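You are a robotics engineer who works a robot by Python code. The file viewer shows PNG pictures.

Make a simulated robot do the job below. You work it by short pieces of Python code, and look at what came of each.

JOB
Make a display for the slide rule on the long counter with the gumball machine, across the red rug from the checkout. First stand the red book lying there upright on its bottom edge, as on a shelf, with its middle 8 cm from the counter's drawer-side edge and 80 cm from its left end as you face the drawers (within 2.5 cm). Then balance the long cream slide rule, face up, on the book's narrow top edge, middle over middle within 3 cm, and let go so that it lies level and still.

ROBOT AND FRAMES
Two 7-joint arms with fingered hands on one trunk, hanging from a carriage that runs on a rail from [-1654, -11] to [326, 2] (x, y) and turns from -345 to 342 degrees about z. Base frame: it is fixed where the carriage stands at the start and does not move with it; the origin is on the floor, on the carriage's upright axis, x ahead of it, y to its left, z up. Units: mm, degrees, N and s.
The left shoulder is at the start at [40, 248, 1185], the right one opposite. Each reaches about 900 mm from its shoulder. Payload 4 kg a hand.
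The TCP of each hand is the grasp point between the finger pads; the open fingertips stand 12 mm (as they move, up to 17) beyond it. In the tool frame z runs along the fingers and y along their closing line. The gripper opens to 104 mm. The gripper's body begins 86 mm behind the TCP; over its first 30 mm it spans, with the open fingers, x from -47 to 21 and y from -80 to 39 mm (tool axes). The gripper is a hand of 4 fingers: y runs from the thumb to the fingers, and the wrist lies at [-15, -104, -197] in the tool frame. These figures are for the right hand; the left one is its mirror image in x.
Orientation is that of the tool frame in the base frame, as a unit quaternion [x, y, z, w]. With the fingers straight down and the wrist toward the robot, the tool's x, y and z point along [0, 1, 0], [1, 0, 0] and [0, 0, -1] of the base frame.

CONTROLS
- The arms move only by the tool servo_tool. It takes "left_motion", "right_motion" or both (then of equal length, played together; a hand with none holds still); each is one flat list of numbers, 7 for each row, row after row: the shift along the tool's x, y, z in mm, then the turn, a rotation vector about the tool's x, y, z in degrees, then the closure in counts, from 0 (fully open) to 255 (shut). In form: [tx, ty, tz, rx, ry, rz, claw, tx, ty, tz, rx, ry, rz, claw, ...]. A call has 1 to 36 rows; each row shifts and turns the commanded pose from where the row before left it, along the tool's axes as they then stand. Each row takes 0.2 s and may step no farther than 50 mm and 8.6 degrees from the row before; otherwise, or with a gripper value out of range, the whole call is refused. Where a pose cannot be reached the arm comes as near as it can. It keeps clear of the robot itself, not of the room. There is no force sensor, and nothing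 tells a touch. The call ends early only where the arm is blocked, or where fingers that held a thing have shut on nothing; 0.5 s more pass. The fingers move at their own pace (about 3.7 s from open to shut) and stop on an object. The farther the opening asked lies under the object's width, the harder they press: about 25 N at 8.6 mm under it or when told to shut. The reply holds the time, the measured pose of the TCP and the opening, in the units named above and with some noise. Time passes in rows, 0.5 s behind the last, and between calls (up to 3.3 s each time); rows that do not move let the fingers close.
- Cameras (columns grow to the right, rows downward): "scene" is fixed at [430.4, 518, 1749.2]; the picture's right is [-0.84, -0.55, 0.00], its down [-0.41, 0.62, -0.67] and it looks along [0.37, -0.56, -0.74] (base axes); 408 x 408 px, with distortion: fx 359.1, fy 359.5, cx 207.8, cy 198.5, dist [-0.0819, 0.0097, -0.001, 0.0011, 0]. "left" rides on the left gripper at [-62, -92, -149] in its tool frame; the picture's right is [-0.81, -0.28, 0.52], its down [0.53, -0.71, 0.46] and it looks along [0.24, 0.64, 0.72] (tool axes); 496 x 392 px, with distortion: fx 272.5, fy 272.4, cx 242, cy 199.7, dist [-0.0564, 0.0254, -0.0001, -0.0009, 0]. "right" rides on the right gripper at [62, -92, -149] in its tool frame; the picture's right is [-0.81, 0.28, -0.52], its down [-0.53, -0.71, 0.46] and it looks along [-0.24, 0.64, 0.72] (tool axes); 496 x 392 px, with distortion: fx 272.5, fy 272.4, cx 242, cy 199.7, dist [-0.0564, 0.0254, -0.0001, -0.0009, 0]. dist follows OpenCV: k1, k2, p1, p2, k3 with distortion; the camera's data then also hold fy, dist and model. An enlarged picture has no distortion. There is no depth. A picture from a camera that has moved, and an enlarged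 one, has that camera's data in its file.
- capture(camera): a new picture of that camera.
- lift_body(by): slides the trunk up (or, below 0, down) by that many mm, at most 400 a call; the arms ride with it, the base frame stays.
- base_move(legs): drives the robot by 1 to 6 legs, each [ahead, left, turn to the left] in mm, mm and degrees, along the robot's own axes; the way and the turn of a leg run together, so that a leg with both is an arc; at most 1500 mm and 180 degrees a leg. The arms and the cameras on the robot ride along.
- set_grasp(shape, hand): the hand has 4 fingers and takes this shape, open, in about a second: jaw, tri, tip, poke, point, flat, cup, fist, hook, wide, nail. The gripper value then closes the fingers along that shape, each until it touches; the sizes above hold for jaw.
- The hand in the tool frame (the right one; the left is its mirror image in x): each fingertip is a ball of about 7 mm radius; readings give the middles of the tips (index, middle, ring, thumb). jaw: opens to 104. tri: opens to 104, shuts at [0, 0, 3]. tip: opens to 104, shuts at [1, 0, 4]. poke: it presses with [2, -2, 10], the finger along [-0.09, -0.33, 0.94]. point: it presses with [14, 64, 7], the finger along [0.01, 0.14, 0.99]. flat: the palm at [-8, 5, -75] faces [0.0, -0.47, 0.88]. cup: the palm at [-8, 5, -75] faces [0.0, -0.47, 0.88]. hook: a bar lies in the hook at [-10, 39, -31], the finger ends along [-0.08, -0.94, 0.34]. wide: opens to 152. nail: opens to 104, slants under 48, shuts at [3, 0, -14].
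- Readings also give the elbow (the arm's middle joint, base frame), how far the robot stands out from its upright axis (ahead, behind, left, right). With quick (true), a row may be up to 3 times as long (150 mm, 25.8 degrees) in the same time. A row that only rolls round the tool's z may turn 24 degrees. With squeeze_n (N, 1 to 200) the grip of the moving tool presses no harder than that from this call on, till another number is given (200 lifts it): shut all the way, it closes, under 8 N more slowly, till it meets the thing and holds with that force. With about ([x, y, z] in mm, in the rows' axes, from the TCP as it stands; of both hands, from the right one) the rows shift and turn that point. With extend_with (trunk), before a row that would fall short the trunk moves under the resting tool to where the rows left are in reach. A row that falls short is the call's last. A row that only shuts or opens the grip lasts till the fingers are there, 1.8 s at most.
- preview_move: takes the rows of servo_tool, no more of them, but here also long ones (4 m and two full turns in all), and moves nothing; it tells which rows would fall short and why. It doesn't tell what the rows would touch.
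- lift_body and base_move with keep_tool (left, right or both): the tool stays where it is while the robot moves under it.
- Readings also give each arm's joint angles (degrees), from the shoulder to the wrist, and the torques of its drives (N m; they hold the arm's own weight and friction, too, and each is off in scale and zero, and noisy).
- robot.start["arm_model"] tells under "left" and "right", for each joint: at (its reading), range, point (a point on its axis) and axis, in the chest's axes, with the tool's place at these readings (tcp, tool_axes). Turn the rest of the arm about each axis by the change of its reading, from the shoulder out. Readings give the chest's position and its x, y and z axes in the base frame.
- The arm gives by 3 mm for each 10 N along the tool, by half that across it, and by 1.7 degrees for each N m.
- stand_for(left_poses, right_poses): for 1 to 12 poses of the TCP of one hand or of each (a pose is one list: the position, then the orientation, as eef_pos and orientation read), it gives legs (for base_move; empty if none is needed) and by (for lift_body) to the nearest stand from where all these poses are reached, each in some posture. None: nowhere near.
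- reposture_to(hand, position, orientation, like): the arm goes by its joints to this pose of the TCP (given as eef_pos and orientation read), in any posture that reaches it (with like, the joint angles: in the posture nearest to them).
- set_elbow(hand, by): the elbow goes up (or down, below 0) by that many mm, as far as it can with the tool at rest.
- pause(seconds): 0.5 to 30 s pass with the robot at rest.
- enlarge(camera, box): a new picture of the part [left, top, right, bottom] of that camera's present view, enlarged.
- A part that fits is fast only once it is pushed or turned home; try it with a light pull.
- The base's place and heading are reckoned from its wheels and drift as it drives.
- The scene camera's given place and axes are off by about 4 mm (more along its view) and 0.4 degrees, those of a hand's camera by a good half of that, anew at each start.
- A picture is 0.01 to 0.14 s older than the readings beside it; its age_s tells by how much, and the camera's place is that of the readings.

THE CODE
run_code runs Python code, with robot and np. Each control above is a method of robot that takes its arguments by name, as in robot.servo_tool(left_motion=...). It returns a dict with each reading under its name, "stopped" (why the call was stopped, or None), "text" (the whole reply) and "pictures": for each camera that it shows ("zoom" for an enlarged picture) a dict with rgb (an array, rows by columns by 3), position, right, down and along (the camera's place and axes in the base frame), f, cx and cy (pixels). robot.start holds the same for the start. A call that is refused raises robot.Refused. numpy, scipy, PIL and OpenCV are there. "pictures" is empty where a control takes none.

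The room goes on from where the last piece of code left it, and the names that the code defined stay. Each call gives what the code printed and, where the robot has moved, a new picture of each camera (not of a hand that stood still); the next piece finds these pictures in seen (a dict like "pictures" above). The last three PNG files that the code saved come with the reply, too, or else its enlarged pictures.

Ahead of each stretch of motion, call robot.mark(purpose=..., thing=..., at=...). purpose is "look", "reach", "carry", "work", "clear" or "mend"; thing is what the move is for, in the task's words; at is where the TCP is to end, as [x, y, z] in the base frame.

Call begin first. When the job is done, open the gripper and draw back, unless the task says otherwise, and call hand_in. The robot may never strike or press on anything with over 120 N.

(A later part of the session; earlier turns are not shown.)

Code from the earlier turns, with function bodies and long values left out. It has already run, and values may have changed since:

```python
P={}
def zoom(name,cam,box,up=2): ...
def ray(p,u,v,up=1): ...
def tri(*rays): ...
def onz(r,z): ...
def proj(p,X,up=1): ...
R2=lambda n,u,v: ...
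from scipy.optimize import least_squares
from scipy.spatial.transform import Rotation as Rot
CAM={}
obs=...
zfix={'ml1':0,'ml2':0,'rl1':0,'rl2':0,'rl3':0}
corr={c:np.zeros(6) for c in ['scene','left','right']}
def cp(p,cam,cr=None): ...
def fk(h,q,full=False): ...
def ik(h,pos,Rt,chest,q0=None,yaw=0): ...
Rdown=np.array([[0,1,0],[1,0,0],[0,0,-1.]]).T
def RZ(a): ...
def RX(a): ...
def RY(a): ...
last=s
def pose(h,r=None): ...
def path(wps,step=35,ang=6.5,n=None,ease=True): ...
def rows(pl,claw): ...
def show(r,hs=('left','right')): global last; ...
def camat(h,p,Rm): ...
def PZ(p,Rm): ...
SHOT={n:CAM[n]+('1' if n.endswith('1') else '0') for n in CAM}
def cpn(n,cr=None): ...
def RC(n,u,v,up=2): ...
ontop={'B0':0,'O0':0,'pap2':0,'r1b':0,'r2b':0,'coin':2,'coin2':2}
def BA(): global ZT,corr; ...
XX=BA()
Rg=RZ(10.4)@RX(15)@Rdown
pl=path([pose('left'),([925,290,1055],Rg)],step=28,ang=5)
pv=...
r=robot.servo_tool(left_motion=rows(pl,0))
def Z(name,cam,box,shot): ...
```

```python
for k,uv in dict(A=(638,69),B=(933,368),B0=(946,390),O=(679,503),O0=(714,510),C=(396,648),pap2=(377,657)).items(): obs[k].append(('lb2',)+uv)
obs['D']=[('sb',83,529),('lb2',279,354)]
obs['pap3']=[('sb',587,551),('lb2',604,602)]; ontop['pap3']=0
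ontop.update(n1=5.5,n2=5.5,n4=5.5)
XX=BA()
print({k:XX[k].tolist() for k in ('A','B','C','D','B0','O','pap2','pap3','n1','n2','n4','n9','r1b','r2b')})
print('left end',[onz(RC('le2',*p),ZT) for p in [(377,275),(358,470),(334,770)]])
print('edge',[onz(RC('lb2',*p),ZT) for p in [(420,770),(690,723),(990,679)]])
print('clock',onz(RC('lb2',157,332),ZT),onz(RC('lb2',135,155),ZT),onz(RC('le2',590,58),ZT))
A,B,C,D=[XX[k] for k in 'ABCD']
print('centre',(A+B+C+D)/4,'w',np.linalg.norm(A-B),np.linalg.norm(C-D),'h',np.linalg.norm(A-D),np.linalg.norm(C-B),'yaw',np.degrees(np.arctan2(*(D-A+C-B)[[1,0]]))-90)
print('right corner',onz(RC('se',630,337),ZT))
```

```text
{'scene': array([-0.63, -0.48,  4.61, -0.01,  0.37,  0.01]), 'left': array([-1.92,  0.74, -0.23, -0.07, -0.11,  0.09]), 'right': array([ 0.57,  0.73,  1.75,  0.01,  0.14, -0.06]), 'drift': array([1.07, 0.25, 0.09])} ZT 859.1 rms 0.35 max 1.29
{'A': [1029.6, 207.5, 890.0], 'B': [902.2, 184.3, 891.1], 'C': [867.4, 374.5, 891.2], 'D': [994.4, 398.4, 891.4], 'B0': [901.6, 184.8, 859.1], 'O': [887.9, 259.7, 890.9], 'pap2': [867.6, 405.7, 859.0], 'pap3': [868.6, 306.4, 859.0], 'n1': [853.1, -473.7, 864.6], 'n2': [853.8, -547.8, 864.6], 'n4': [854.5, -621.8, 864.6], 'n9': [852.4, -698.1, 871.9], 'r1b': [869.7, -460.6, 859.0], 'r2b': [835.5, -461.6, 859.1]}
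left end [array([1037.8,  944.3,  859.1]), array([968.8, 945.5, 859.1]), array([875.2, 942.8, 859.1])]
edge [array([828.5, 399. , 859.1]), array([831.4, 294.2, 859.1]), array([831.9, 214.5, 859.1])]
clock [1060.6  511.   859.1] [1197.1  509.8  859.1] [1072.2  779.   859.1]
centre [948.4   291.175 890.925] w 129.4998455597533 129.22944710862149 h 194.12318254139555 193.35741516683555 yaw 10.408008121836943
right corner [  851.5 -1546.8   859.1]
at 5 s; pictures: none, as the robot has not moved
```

```python
cam=camat('left',[0,0,0],np.eye(3))
def onx(r,x):
    o,d=r; return (o+d*(x-o[0])/d[0]).round(1)
for n,uv in [('distal joint',(260,357)),('mid',(209,311)),('tipdir',(280,388))]: print(n,onx(ray(cam,*uv),0))
bc=np.array([948.4,291.2,875.0]); Rb=RZ(10.4)
pg=bc+Rb@np.array([0,-3,-7.0])
print('pg',pg)
# book pose in the tool frame
def tcp_for(bpos,Rbook,rel): 
    Rt=Rbook@rel[1].T; return np.array(bpos)-Rt@rel[0],Rt
rel=(Rg.T@(bc-pg),Rg.T@Rb)
corners=np.array([[sx*64.7,sy*96.9,sz*16] for sx in(-1,1) for sy in(-1,1) for sz in(-1,1)])
wps=[tcp_for(bc+[0,0,0],Rb,rel),tcp_for(bc+[-6,0,40],Rb,rel),tcp_for([915,235,985],RZ(5)@RX(-45),rel),tcp_for([911.5,146,985],RZ(0.5)@RX(-90),rel)]
q=last['left_joint angles']
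for p,Rm in path(wps):
    q,e,pts=ik('left',p,Rm,np.array(last['chest position']),q)
    cs=(Rm@(rel[1]@corners.T+rel[0][:,None])).T+p
    print(p.round(0),q.round(0),'el',pts[3].round(0),'wr',pts[5].round(0),'book zmin',cs[:,2].min().round(0),'xmax',cs[:,0].max().round(0),'ymin',cs[:,1].min().round(0))
```

```text
distal joint [  0.  -65.7 -21.1]
mid [  0.  -48.8 -54.6]
tipdir [  0.  -79.1 -10.2]
pg [948.94155744 288.24928559 868.        ]
[949. 288. 868.] [ 61.  44. -69.  92.  31. -80.  52.] el [ 579.  456. 1070.] wr [ 853.  234. 1062.] book zmin 859.0 xmax 1030.0 ymin 184.0
[948. 288. 873.] [ 62.  44. -69.  92.  32. -80.  53.] el [ 579.  457. 1074.] wr [ 852.  234. 1067.] book zmin 864.0 xmax 1029.0 ymin 184.0
[946. 288. 889.] [ 64.  46. -71.  94.  34. -81.  53.] el [ 580.  461. 1086.] wr [ 850.  234. 1083.] book zmin 880.0 xmax 1027.0 ymin 184.0
[943. 288. 908.] [ 68.  47. -73.  95.  37. -82.  54.] el [ 582.  466. 1100.] wr [ 847.  234. 1103.] book zmin 899.0 xmax 1023.0 ymin 184.0
[939. 286. 924.] [ 70.  48. -74.  97.  39. -82.  54.] el [ 579.  473. 1111.] wr [ 841.  237. 1120.] book zmin 913.0 xmax 1019.0 ymin 182.0
[934. 281. 940.] [ 71.  51. -73. 100.  43. -80.  55.] el [ 571.  483. 1119.] wr [ 834.  247. 1137.] book zmin 921.0 xmax 1013.0 ymin 177.0
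[929. 273. 953.] [ 70.  53. -70. 102.  48. -77.  56.] el [ 560.  494. 1121.] wr [ 825.  263. 1151.] book zmin 923.0 xmax 1007.0 ymin 170.0
[924. 263. 964.] [ 68.  56. -66. 104.  52. -72.  57.] el [ 546.  504. 1118.] wr [ 817.  282. 1160.] book zmin 921.0 xmax 1001.0 ymin 164.0
[920. 251. 973.] [ 63.  58. -61. 105.  57. -66.  57.] el [ 532.  512. 1111.] wr [ 810.  300. 1161.] book zmin 917.0 xmax 995.0 ymin 158.0
[918. 240. 979.] [ 58.  60. -55. 106.  62. -60.  56.] el [ 519.  517. 1101.] wr [ 805.  317. 1156.] book zmin 911.0 xmax 990.0 ymin 153.0
[916. 229. 982.] [ 53.  60. -50. 106.  66. -56.  55.] el [ 510.  519. 1089.] wr [ 802.  329. 1146.] book zmin 906.0 xmax 987.0 ymin 150.0
[915. 218. 984.] [ 48.  59. -45. 105.  69. -52.  53.] el [ 503.  518. 1075.] wr [ 801.  338. 1135.] book zmin 900.0 xmax 984.0 ymin 147.0
[914. 207. 985.] [ 42.  58. -40. 105.  73. -48.  51.] el [ 498.  514. 1059.] wr [ 800.  344. 1121.] book zmin 896.0 xmax 982.0 ymin 144.0
[913. 195. 986.] [ 37.  55. -34. 104.  76. -46.  49.] el [ 492.  506. 1038.] wr [ 800.  347. 1105.] book zmin 892.0 xmax 981.0 ymin 142.0
[912. 182. 987.] [ 31.  51. -29. 103.  79. -45.  45.] el [ 488.  492. 1013.] wr [ 801.  348. 1087.] book zmin 890.0 xmax 979.0 ymin 139.0
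[912. 169. 987.] [ 27.  46. -24. 102.  82. -44.  42.] el [483. 474. 987.] wr [ 802.  346. 1068.] book zmin 888.0 xmax 978.0 ymin 136.0
[912. 156. 988.] [ 24.  41. -20. 101.  85. -44.  38.] el [480. 455. 965.] wr [ 803.  342. 1050.] book zmin 888.0 xmax 977.0 ymin 133.0
[912. 147. 988.] [ 22.  38. -18. 100.  87. -43.  36.] el [478. 440. 951.] wr [ 804.  337. 1036.] book zmin 888.0 xmax 977.0 ymin 131.0
[912. 141. 988.] [ 21.  36. -17.  99.  89. -43.  34.] el [477. 431. 943.] wr [ 805.  334. 1027.] book zmin 888.0 xmax 976.0 ymin 130.0
[912. 139. 988.] [ 21.  35. -17.  99.  89. -43.  33.] el [476. 428. 941.] wr [ 805.  332. 1024.] book zmin 888.0 xmax 976.0 ymin 129.0
at 5 s; pictures: none, as the robot has not moved
```

```python
Z('lt2','left',[130,180,330,392],2)
Z('rt2','right',[166,180,366,392],2)
Z('st2','scene',[210,80,280,150],0)
```

```text
lt2 1.78 times; it has an f, cx and cy of its own (388, 496, 3) 486.0 269.5 35.3
rt2 1.78 times; it has an f, cx and cy of its own (388, 496, 3) 484.7 203.2 35.3
st2 5.74 times; it has an f, cx and cy of its own (408, 408, 3) 2059.5 -11.6 686.2
at 5 s; pictures: lt2.png, rt2.png, st2.png
```

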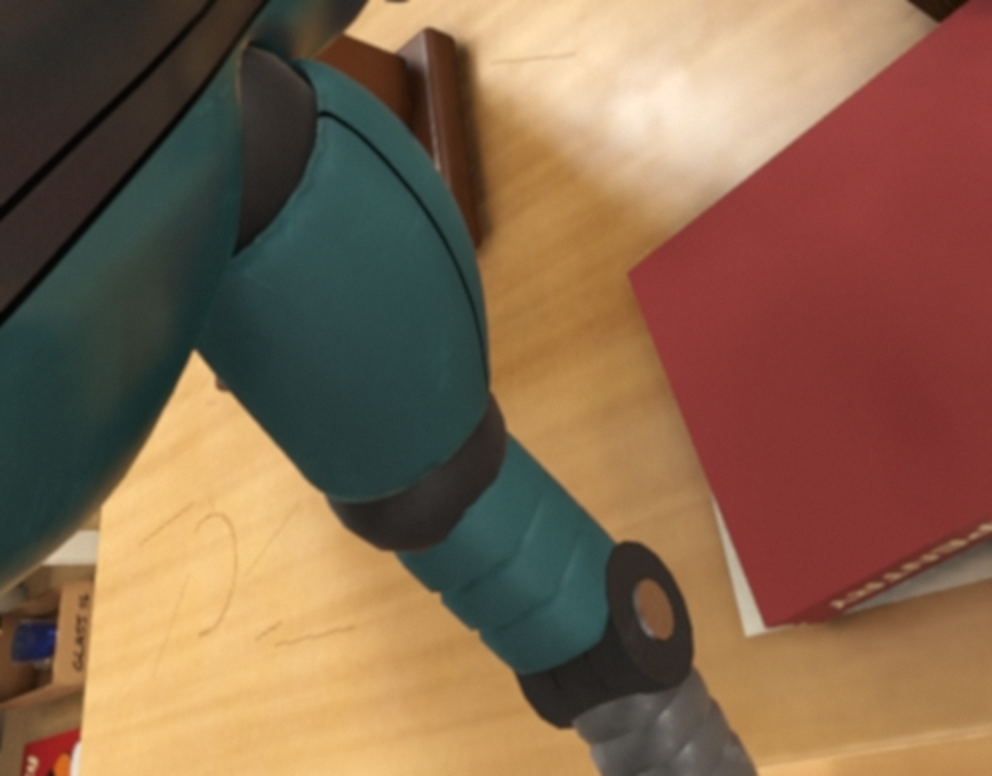

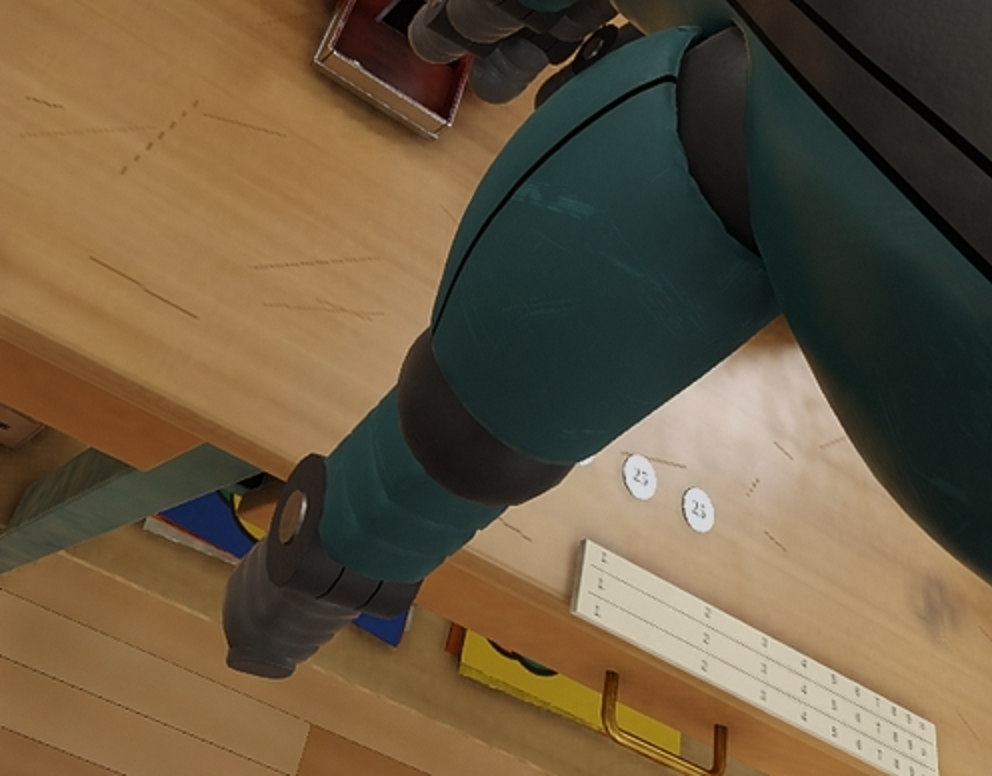

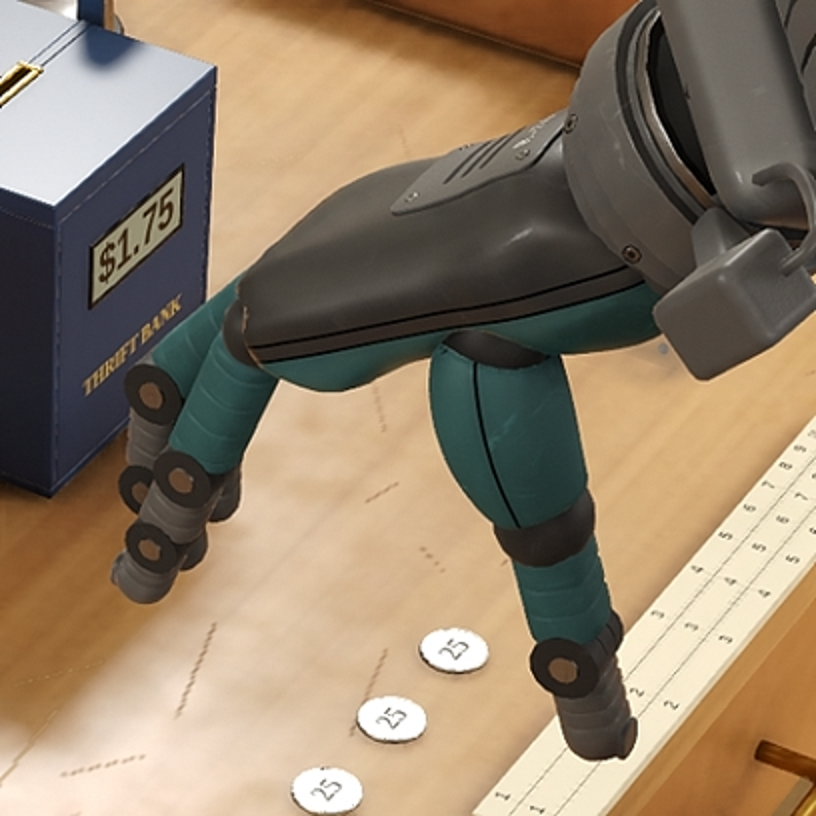

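```python
def totool(h,r,rr=None):
    p,Rm=pose(h,rr); return Rm.T@(r[0]-p),Rm.T@r[1]
cap=tri(totool('right',RC('rt2',293,516)),totool('right',RC('st2',563,669)));print('right cap',cap)
print('nail',tri(totool('right',RC('rt2',262,668)),totool('right',RC('st2',630,738))))
print('mid',tri(totool('right',RC('rt2',488,415)),totool('right',RC('st2',545,520))))
print('left cap',onx(totool('left',RC('lt2',653,610)),-cap[0][0]))
p,Rm=pose('right'); print(proj(cpn('st2'),[p+Rm@np.array(t) for t in last['right_fingertips']],2).round(0))
```

```text
right cap (array([ 11.2, -53.6, -17.3]), [0.5, 0.5])
nail (array([ -0.7, -67.4,   4.4]), [0.4, 0.4])
mid (array([  5.1, -42.6, -49.6]), [0.2, 0.2])
left cap [-11.2 -70.2 -35.6]
[[145. 564.]
 [183. 531.]
 [215. 482.]
 [597. 720.]]
at 5 s; pictures: none, as the robot has not moved
```

```python
Rg=RZ(10.4)@RX(11)@Rdown
pg=np.array([948.4,291.2,861.5])+Rb@np.array([-5.5,-4,0])
robot.mark(purpose='reach',thing='red book',at=[float(x) for x in pg.round()])
pl=path([pose('left'),(pg+[0,0,60],Rg)],step=30,ang=5,ease=False)
pl+=[(pg+[0,0,z],Rg) for z in (38,20,8,2,0)]
r=robot.servo_tool(left_motion=rows(pl,0)); show(r,['left']); print(pg)
Z('sb3','scene',[30,220,160,350],0)
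```

```text
t 7.6 stopped None base [310.7, 3.7, 0.0] chest [312.8, 1.5, 1185.4]
left [942.4, 286.2, 865.2] [0.639, 0.764, 0.062, -0.07] gap 151.9 wide 
  tips [[-6.4, 85.5, -15.8], [11.2, 83.2, -12.7], [28.2, 84.2, -17.4], [0.9, -83.6, -15.0]] 
  q [39.3, 34.7, -38.0, 93.9, 17.9, -84.2, 38.2] 
  tau [9.04, 3.09, 1.84, 2.8, 0.16, 0.25, 0.31] elbow [549.1, 420.2, 986.3]
[943.71243349 286.27285882 861.5       ]
sb3 2.98 times; it has an f, cx and cy of its own (408, 408, 3) 1069.8 550.7 -62.7
at 8 s; pictures: scene, left, sb3.png
```

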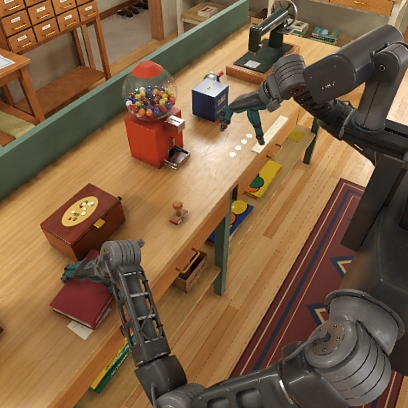

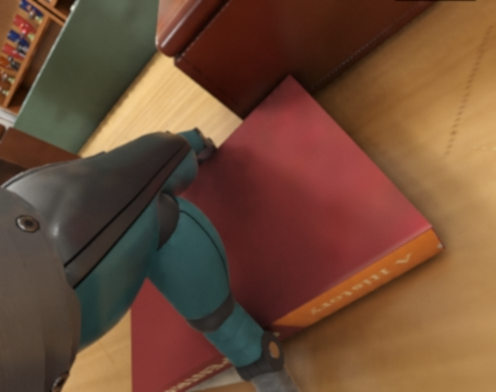

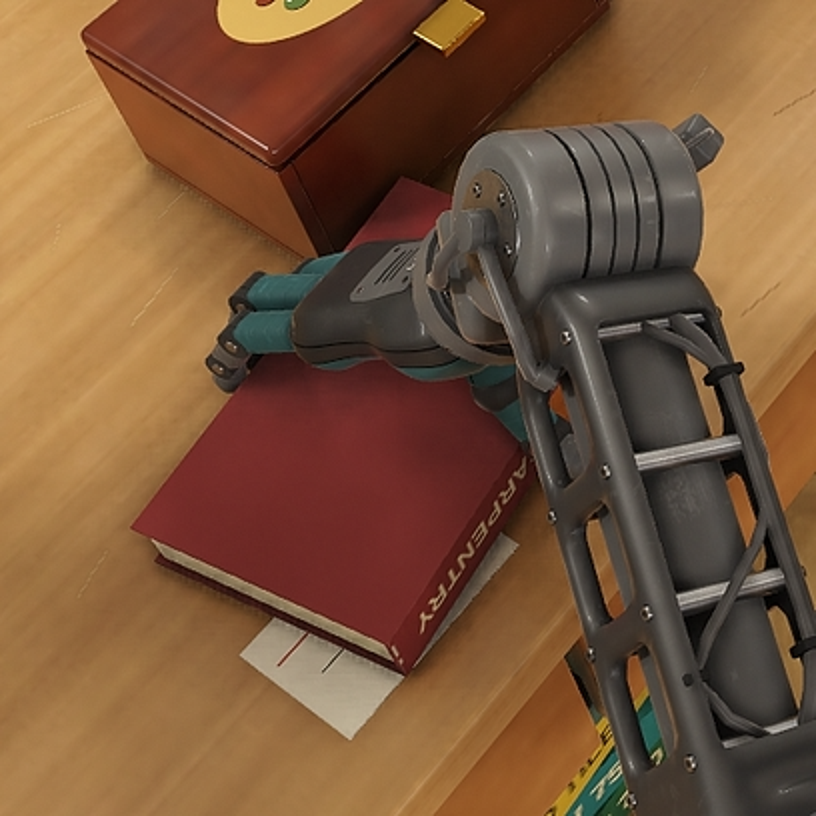

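```python
Z('lf3','left',[160,105,250,185],3)
Z('lb3','left',[110,50,460,392],3)
Z('sf3','scene',[50,245,115,305],0)
for n,uv in dict(A=(402,177),C=(388,638),D=(131,527)).items(): print(n,onz(RC('sb3',*uv),891),XX[n])
p,Rm=pose('left'); print([ (p+Rm@np.array(t)).round(1) for t in last['left_fingertips']])
print([ (Rm.T@(XX[k]-p)).round(1) for k in 'ABCD'])
```

```text
lf3 4.79 times; it has an f, cx and cy of its own (388, 496, 3) 1304.5 426.7 458.1
lb3 1.10 times; it has an f, cx and cy of its own (388, 496, 3) 299.0 206.7 169.6
sf3 5.96 times; it has an f, cx and cy of its own (408, 408, 3) 2141.0 965.8 -261.3
A [1029.2  208.3  891. ] [1029.6  207.5  890. ]
C [869.3 372.9 891. ] [867.4 374.5 891.2]
D [995.1 398.1 891. ] [994.4 398.4 891.4]
[array([1028.1,  292.2,  880. ]), array([1022.7,  309.4,  880.2]), array([1020.8,  325.1,  888. ]), array([860.4, 269.6, 879.7])]
[array([-86.7,  72.1, -41.3]), array([-86.7, -57.4, -43.1]), array([103.3, -58.1,  -7.2]), array([104.3,  71.1,  -6.5])]
at 8 s; pictures: lf3.png, lb3.png, sf3.png
```

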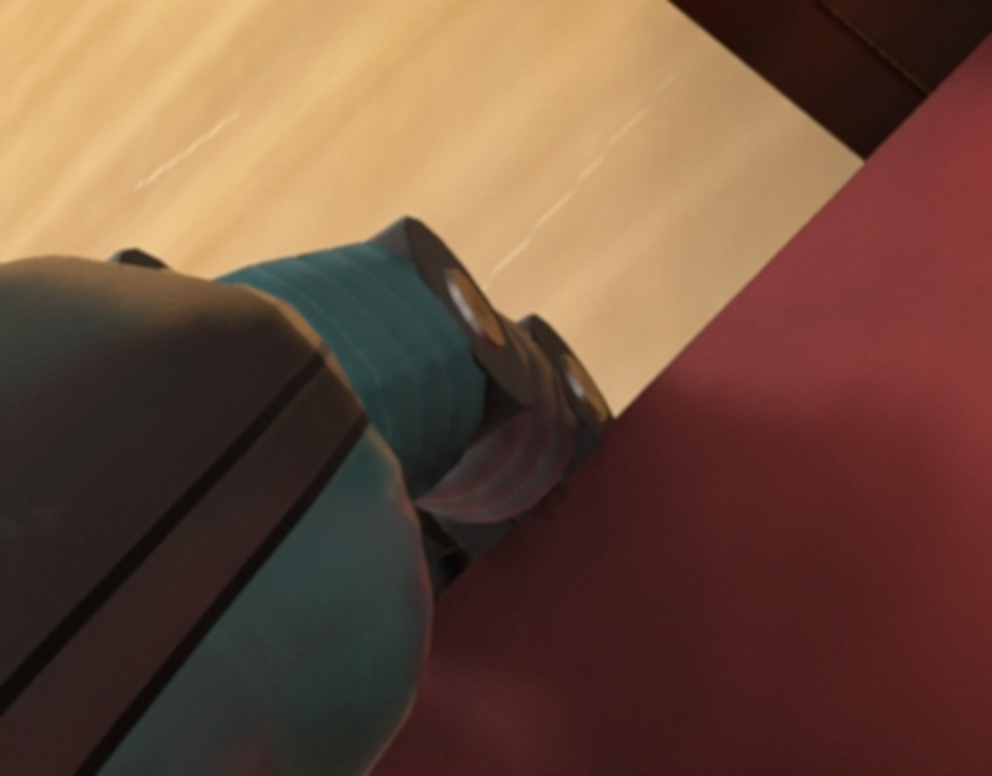

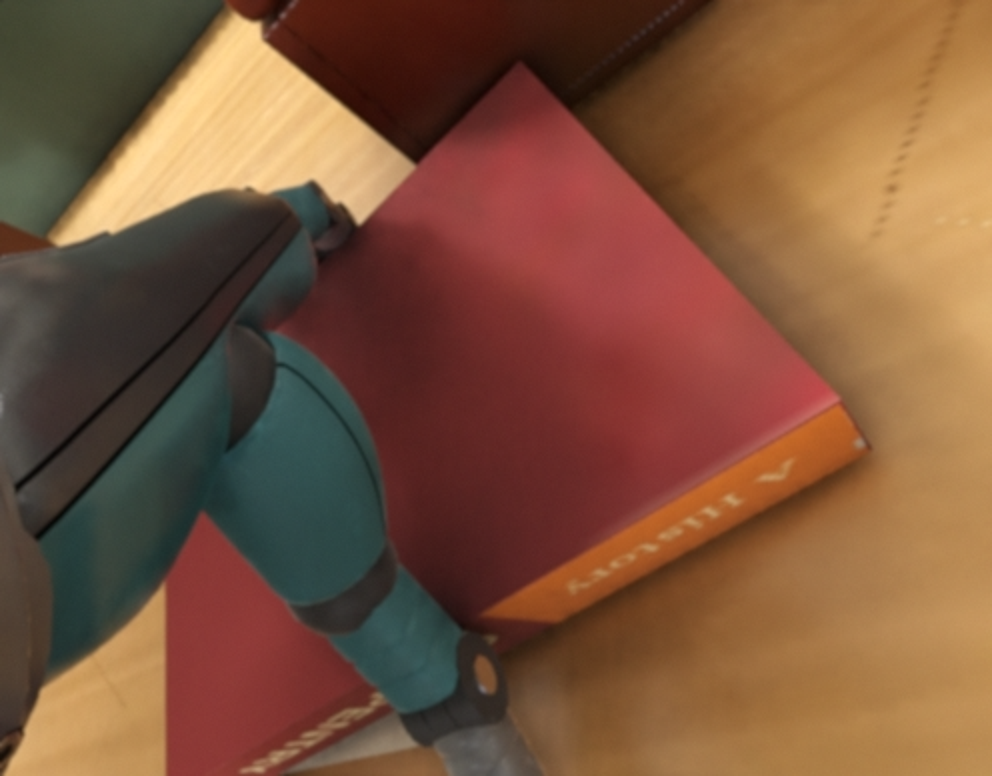

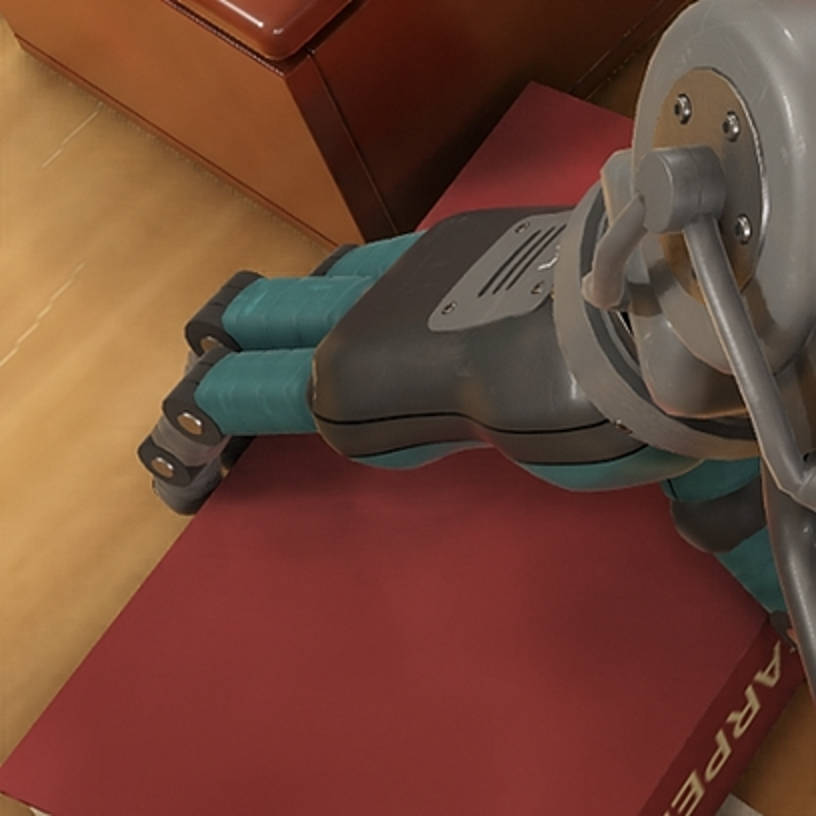

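```python
cmdL=(pg.copy(),Rg.copy())
nx=(pg+[0,0,3],Rg)
r=robot.servo_tool(left_motion=rows([cmdL,nx],255)+[0,0,0,0,0,0,255]); cmdL=nx; show(r,['left'])
p,Rm=pose('left'); print('dev',p-cmdL[0],np.degrees(Rot.from_matrix(Rm@Rg.T).as_rotvec()))
print([ (p+Rm@np.array(t)).round(1) for t in last['left_fingertips']])
print(r['text'][-400:])
Z('lb4','left',[110,50,460,392],4)
Z('sf4','scene',[45,240,135,330],0)
```

```text
t 8.5 stopped None base [310.8, 3.7, 0.0] chest [312.8, 1.3, 1185.3]
left [943.3, 285.2, 866.8] [0.639, 0.764, 0.062, -0.069] gap 147.6 wide 
  tips [[-5.9, 82.8, -15.0], [11.0, 78.8, -9.2], [28.5, 79.7, -13.4], [1.9, -83.2, -14.8]] 
  q [39.4, 34.7, -38.0, 93.9, 17.8, -84.3, 38.1] 
  tau [11.67, 2.45, 2.65, 3.71, -0.1, 0.18, 0.26] elbow [546.5, 421.7, 986.3]
dev [-0.41243349 -1.07285882  2.3       ] [-0.29190328 -0.43431018 -0.25349793]
[array([1026.2,  291.3,  881. ]), array([1019.2,  308. ,  878.4]), array([1017.1,  324.4,  885.8]), array([861.5, 269.7, 881.2])]
ques: [19.94, 1.89, 6.17, -0.51, -0.56, 0.36, -0.11]
right_elbow: [595.4, -455.9, 1113.6]
left joints allow a turn about the tool's z of: [130.0, -120.0]
trunk travel left (down, up): [-387.0, 376.0]
robot x, y, heading: [310.8, 3.7, 0.0]
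stands out: [724.0, 94.0, 501.0, 538.0]
chest position: [312.8, 1.3, 1185.3]
chest axes: [[1.0, 0.0014, 0.0003], [-0.0014, 1.0, 0.0003], [-0.0003, -0.0003, 1.0]]
lb4 1.10 times; it has an f, cx and cy of its own (388, 496, 3) 299.0 206.7 169.6
sf4 4.30 times; it has an f, cx and cy of its own (408, 408, 3) 1545.6 723.1 -177.6
at 8 s; pictures: scene, left, lb4.png, sf4.png
```

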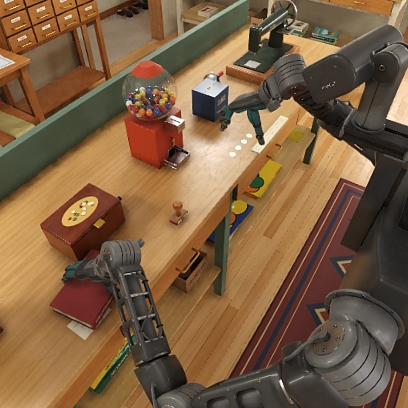

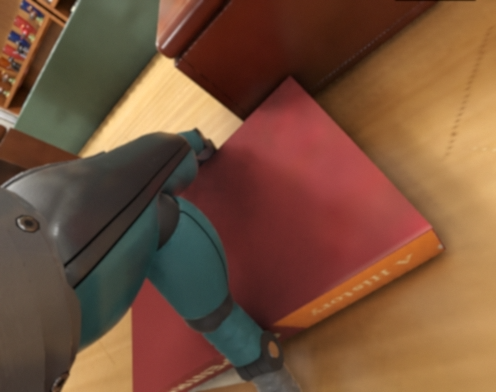

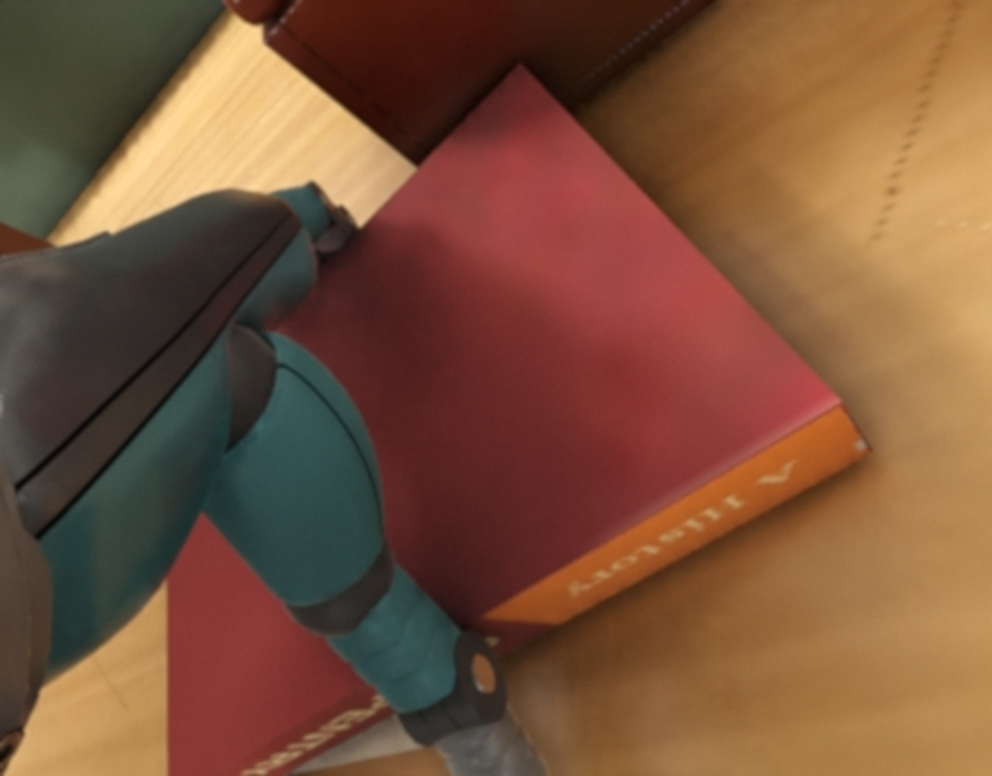

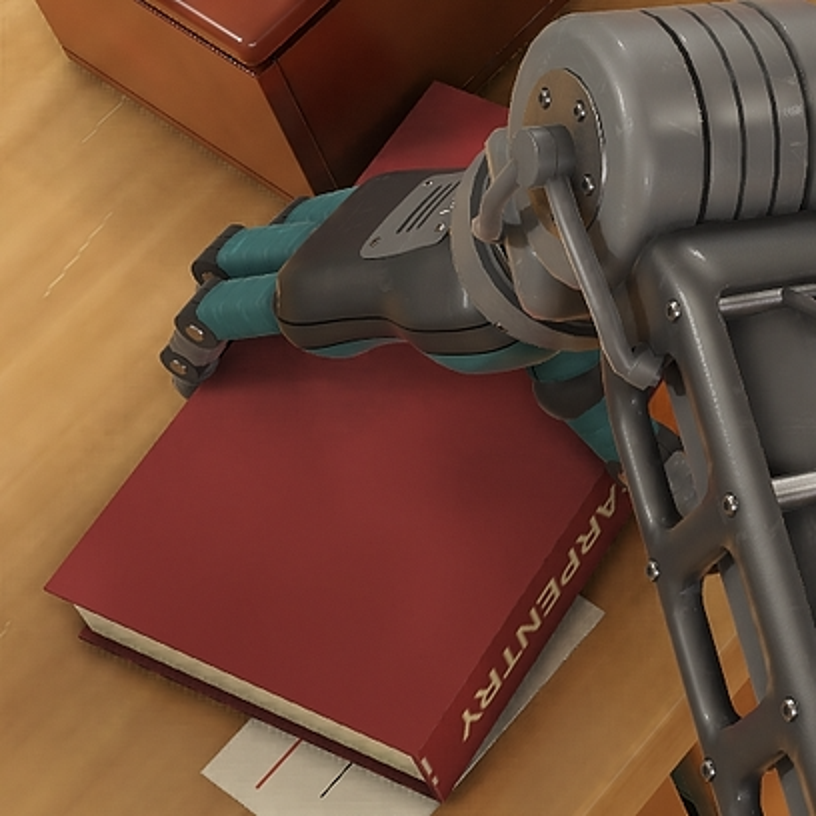

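```python
robot.mark(purpose='carry',thing='red book',at=[906,136,958])
pl=[cmdL]+[(cmdL[0]+[0,0,z],Rg) for z in (3,7,12,18,25)]
r=robot.servo_tool(left_motion=rows(pl,255)); cmdL=pl[-1]; show(r,['left'])
p,Rm=pose('left'); print('dev',p-cmdL[0],np.degrees(Rot.from_matrix(Rm@Rg.T).as_rotvec()))
print([ (p+Rm@np.array(t)).round(1) for t in last['left_fingertips']])
Z('lb5','left',[110,50,460,392],5)
Z('sf5','scene',[45,240,135,330],0)
```

```text
t 10.3 stopped stopped in row 5 (left hand): the held thing left the tool; the commanded pose is now the measured one base [310.7, 3.7, 0.0] chest [312.7, 1.1, 1185.3]
left [941.9, 285.5, 888.6] [0.638, 0.764, 0.063, -0.071] gap 142.1 wide 
  tips [[-6.0, 76.0, -8.2], [10.7, 75.0, -6.4], [28.5, 76.3, -11.6], [-0.3, -74.4, -8.5]] 
  q [40.9, 34.9, -37.3, 95.2, 18.8, -86.9, 37.2] 
  tau [14.67, 3.71, 5.28, 6.35, -0.21, -0.06, 0.14] elbow [552.2, 422.3, 992.8]
dev [-1.81243349 -0.77285882 -0.9       ] [-0.04990054 -0.33926328 -0.16033986]
[array([1018. ,  291.7,  895.9]), array([1014. ,  308. ,  897.3]), array([1012.3,  324.4,  905.8]), array([869. , 270.4, 896.5])]
lb5 1.10 times; it has an f, cx and cy of its own (388, 496, 3) 299.0 206.7 169.6
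sf5 4.30 times; it has an f, cx and cy of its own (408, 408, 3) 1545.6 723.1 -177.6
at 11 s; pictures: scene, left, lb5.png, sf5.png
```

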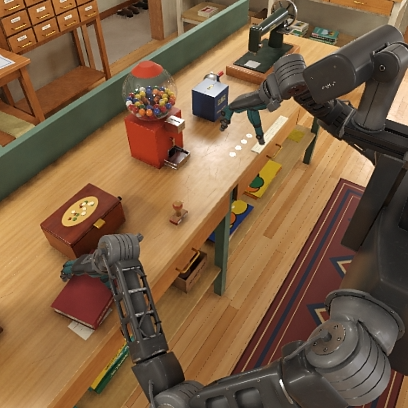

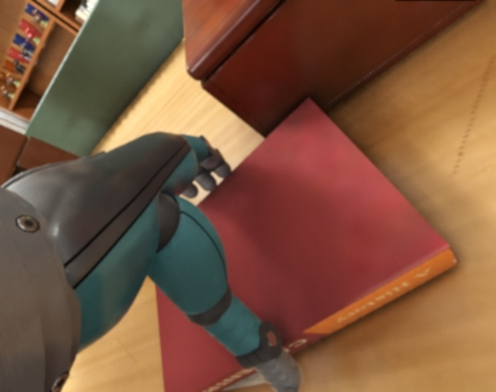

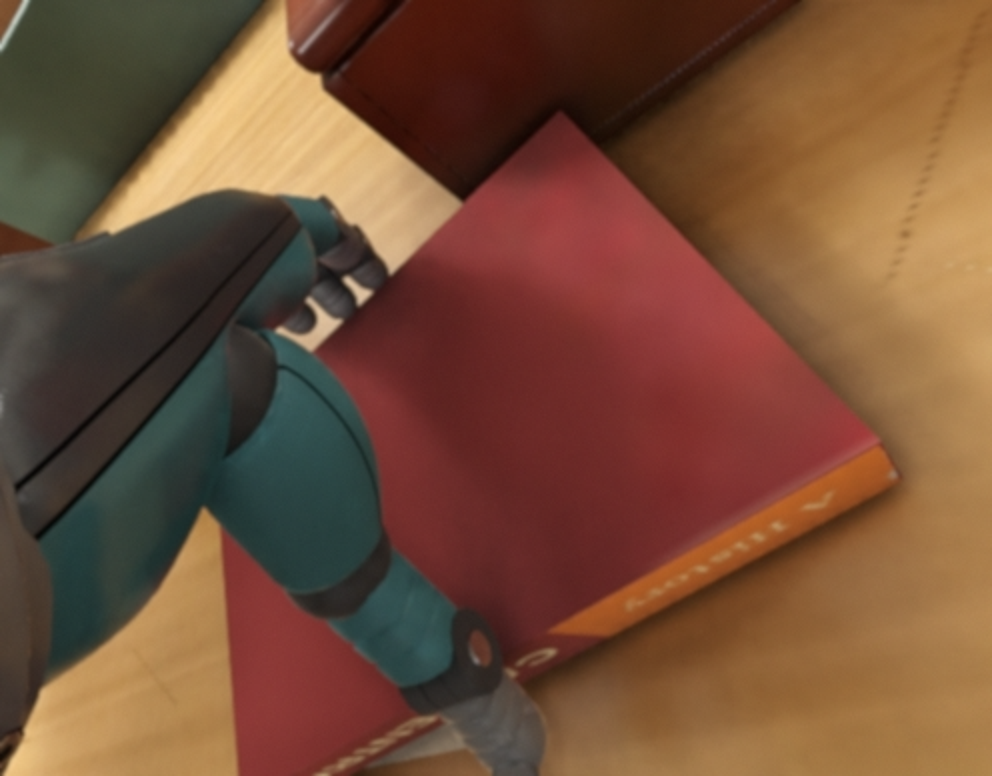

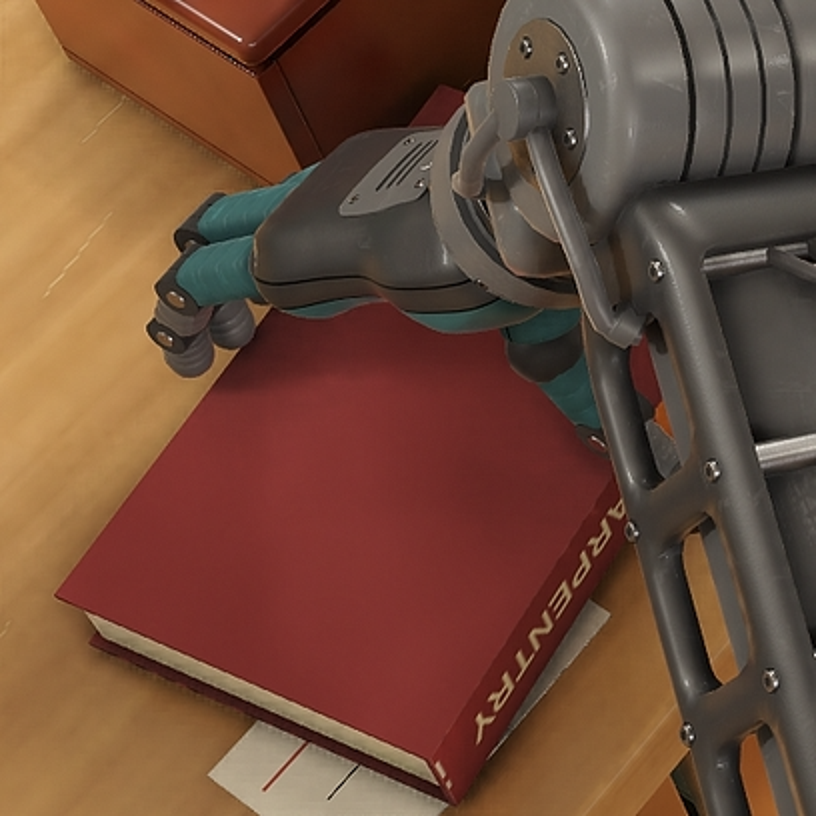

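```python
bk={n:onz(RC('sf5',*uv),891) for n,uv in dict(A=(444,85),C=(429,758),D=(54,596)).items()}
bk2={n:onz(RC('lb5',*uv),891) for n,uv in dict(A=(561,110),B=(882,442)).items()}
print(bk,bk2)
print('paper now',onz(RC('sf5',208,776),ZT),onz(RC('sf5',610,615),ZT),'was',onz(RC('sb',225,695),ZT),onz(RC('sb',587,551),ZT))
print('box top corner',tri(RC('sf5',262,62),RC('lb5',322,58)),'box bottom',onz(RC('sb',338,195),ZT))
Z('sbox','scene',[30,170,140,280],0)
def hands(c,yaw,gap,roll=22,h=20):
    # c: book centre on its underside; gap: clearance of the tips from the end faces
    Rb=RZ(yaw); out={}
    for hd,sg in (('left',1),('right',-1)):
        ti,tt=TIPS[hd][0],TIPS[hd][3]
        R0=RX(-sg*roll)@Rdown; d=R0@(ti-tt)
        R0=RZ(-np.degrees(np.arctan2(d[1],d[0])))@R0
        Rm=Rb@R0
        out[hd]=(np.array(c)+Rb@np.array([0,sg*(96.9+7+gap),h])-Rm@((ti+tt)/2),Rm)
    return out
TIPS={'left':np.array([[-6,34,9],[11,34,9],[28,35,5],[0,-34,8.]]),'right':np.array([[6,34,9],[-11,34,9],[-28,35,5],[0,-34,8.]])}
c0=np.array([944.5,291,859.1])
for c1,y1 in (([853,190,859.1],-50),([853,260,859.1],-55)):
    H0=hands(c0,10.4,0);H1=hands(c1,y1,0)
    ax=RZ(y1)@np.array([0,1,0.]); Rp=np.stack([np.cross([0,0,1],ax),[0,0,1],ax],1); pp=np.array(c1)+[0,0,16]-ax*62
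    rp=[H0['right'],H1['right'],(pp,Rp),(pp-ax*70,Rp),([911,146,1020],Rdown)]; lp=[H0['left'],H1['left']]
    print(robot.stand_for(left_poses=[PZ(*a) for a in lp],right_poses=[PZ(*a) for a in rp])['text'])
    for yaw in (0,15,30):
        print('yaw',yaw)
        for h,L in (('left',lp),('right',rp)):
            q=last[h+'_joint angles']
            for p,Rm in L:
                q,e,pts=ik(h,p,Rm,np.array(last['chest position']),q,yaw); print('  ',h,np.round(p),q.round(0),round(e,1),'el',pts[3].round(0),'wr',pts[5].round(0))
```

```text
{'A': array([1025.8,  207.7,  891. ]), 'C': array([863.9, 372.9, 891. ]), 'D': array([990.5, 398.3, 891. ])} {'A': array([1031.6,  208.2,  891. ]), 'B': array([902.2, 183.4, 891. ])}
paper now [929.7 406.6 859.1] [866.5 306.2 859.1] was [931.8 407.  859.1] [868.3 306.6 859.1]
box top corner (array([1038.3,  252.5,  953.5]), [2.9, 2.9]) box bottom [1042.   255.   859.1]
sbox 3.56 times; it has an f, cx and cy of its own (408, 408, 3) 1278.4 650.3 106.5
legs: []
by: -100.0
yaw 0
   left [924. 399. 886.] [ 35.  66. -39.  94.  64. -48.  44.] 0.0 el [ 457.  538. 1077.] wr [ 800.  456. 1063.]
   left [937. 261. 886.] [ 54.  41. -45.  65.  95. -74. -29.] 0.0 el [ 576.  445. 1050.] wr [ 925.  397. 1063.]
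   right [964. 183. 886.] [ 68.  -4. -75.  56.  42. -53.  66.] 0.0 el [ 654. -195. 1072.] wr [ 868.   86. 1063.]
   right [769. 120. 886.] [  67.   -3.  -90.   94.   29. -115.  149.] 0.0 el [ 648. -198. 1058.] wr [ 637.  155. 1063.]
   right [806. 150. 875.] [  38.   12.  -92.   73. -111.  -68.  147.] 0.0 el [ 551. -282.  929.] wr [664.  12. 771.]
   right [752. 105. 875.] [  33.   22.  -91.   87. -114.  -68.  143.] 0.0 el [ 522. -339.  922.] wr [610. -33. 771.]
   right [ 911  146 1020] [ 92.  -4. -87.  69.  55. -83.  74.] 0.0 el [ 674. -196. 1197.] wr [ 806.  131. 1217.]
yaw 15
   left [924. 399. 886.] [ 53.  41. -51.  78.  61. -53.  34.] 0.0 el [ 450.  495. 1044.] wr [ 800.  456. 1063.]
   left [937. 261. 886.] [ 68.  11. -49.  33.  90. -78. -43.] 0.0 el [ 574.  369. 1085.] wr [ 925.  397. 1063.]
   right [964. 183. 886.] [ 61.  18. -66.  78.  34. -62.  74.] 0.0 el [ 707. -228. 1040.] wr [ 868.   86. 1063.]
   right [769. 120. 886.] [  77.   12.  -97.  105.   46. -115.  168.] 0.0 el [ 729. -182. 1109.] wr [ 637.  155. 1063.]
   right [806. 150. 875.] [  30.   26.  -82.   85. -110.  -70.  140.] 0.0 el [ 596. -299.  923.] wr [664.  12. 771.]
   right [752. 105. 875.] [  23.   34.  -81.   96. -114.  -72.  136.] 0.0 el [ 567. -349.  923.] wr [610. -33. 771.]
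   right [ 911  146 1020] [ 94.  18. -90.  87.  57. -88.  84.] 0.0 el [ 741. -215. 1205.] wr [ 806.  131. 1217.]
yaw 30
   left [924. 399. 886.] [ 65.  16. -60.  54.  66. -51.  21.] 0.0 el [ 448.  438. 1063.] wr [ 800.  456. 1063.]
   left [937. 261. 886.] [ 78. -12. -77.  10. 115. -72. -54.] 40.8 el [ 536.  307. 1130.] wr [ 875.  385. 1070.]
   right [964. 183. 886.] [ 49.  38. -54.  96.  30. -69.  80.] 0.0 el [ 748. -244. 1021.] wr [ 868.   86. 1063.]
   right [769. 120. 886.] [  77.   32.  -96.  117.   49. -115.  172.] 24.5 el [ 789. -176. 1114.] wr [ 657.  147. 1066.]
   right [806. 150. 875.] [  17.   38.  -69.   95. -110.  -75.  134.] 0.0 el [ 638. -303.  927.] wr [664.  12. 771.]
   right [752. 105. 875.] [   8.   44.  -69.  104. -115.  -78.  131.] 0.0 el [ 615. -345.  935.] wr [610. -33. 771.]
   right [ 911  146 1020] [ 94.  40. -90. 103.  57. -93.  92.] 0.0 el [ 796. -221. 1205.] wr [ 806.  131. 1217.]
legs: []
by: -100.0
yaw 0
   left [924. 399. 886.] [ 35.  66. -39.  94.  64. -48.  44.] 0.0 el [ 457.  538. 1077.] wr [ 800.  456. 1063.]
   left [943. 323. 886.] [ 59.  39. -44.  50.  97. -82. -44.] 0.0 el [ 591.  437. 1066.] wr [ 943.  460. 1063.]
   right [964. 183. 886.] [ 68.  -4. -75.  56.  42. -53.  66.] 0.0 el [ 654. -195. 1072.] wr [ 868.   86. 1063.]
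   right [763. 197. 886.] [  65.  -20.  -89.   73.   28. -115.  151.] 0.0 el [ 621. -109. 1062.] wr [ 634.  244. 1063.]
   right [802. 224. 875.] [  36.   -3.  -90.   60. -109.  -69.  142.] 0.0 el [ 541. -200.  924.] wr [649.  99. 771.]
   right [745. 184. 875.] [  30.    8.  -90.   77. -111.  -69.  135.] 0.0 el [ 516. -259.  903.] wr [592.  59. 771.]
   right [ 911  146 1020] [ 92.  -4. -87.  69.  55. -83.  74.] 0.0 el [ 674. -196. 1197.] wr [ 806.  131. 1217.]
yaw 15
   left [924. 399. 886.] [ 53.  41. -51.  78.  61. -53.  34.] 0.0 el [ 450.  495. 1044.] wr [ 800.  456. 1063.]
   left [943. 323. 886.] [ 77.   7. -53.  10.  95. -83. -61.] 15.9 el [ 593.  349. 1128.] wr [ 924.  454. 1067.]
   right [964. 183. 886.] [ 61.  18. -66.  78.  34. -62.  74.] 0.0 el [ 707. -228. 1040.] wr [ 868.   86. 1063.]
   right [763. 197. 886.] [  21.  -23.  -46.   87.  -48. -115.  110.] 5.4 el [497. -54. 922.] wr [ 634.  240. 1060.]
   right [802. 224. 875.] [  31.   12.  -82.   74. -107.  -72.  133.] 0.0 el [ 590. -220.  910.] wr [649.  99. 771.]
   right [745. 184. 875.] [  23.   19.  -81.   87. -111.  -73.  128.] 0.0 el [ 562. -269.  897.] wr [592.  59. 771.]
   right [ 911  146 1020] [ 94.  18. -90.  87.  57. -88.  84.] 0.0 el [ 741. -215. 1205.] wr [ 806.  131. 1217.]
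yaw 30
   left [924. 399. 886.] [ 65.  16. -60.  54.  66. -51.  21.] 0.0 el [ 448.  438. 1063.] wr [ 800.  456. 1063.]
   left [943. 323. 886.] [ 79.  -7. -73.  10. 112. -76. -61.] 66.8 el [ 530.  332. 1133.] wr [ 863.  435. 1076.]
   right [964. 183. 886.] [ 49.  38. -54.  96.  30. -69.  80.] 0.0 el [ 748. -244. 1021.] wr [ 868.   86. 1063.]
   right [763. 197. 886.] [  13.  -22.  -32.  100.  -61. -115.  103.] 0.0 el [482. -31. 903.] wr [ 634.  244. 1063.]
   right [802. 224. 875.] [  21.   25.  -70.   86. -108.  -75.  127.] 0.0 el [ 631. -228.  903.] wr [649.  99. 771.]
   right [745. 184. 875.] [  13.   29.  -70.   96. -112.  -77.  122.] 0.0 el [ 605. -270.  898.] wr [592.  59. 771.]
   right [ 911  146 1020] [ 94.  40. -90. 103.  57. -93.  92.] 0.0 el [ 796. -221. 1205.] wr [ 806.  131. 1217.]
at 14 s; pictures: scene, sbox.png
```

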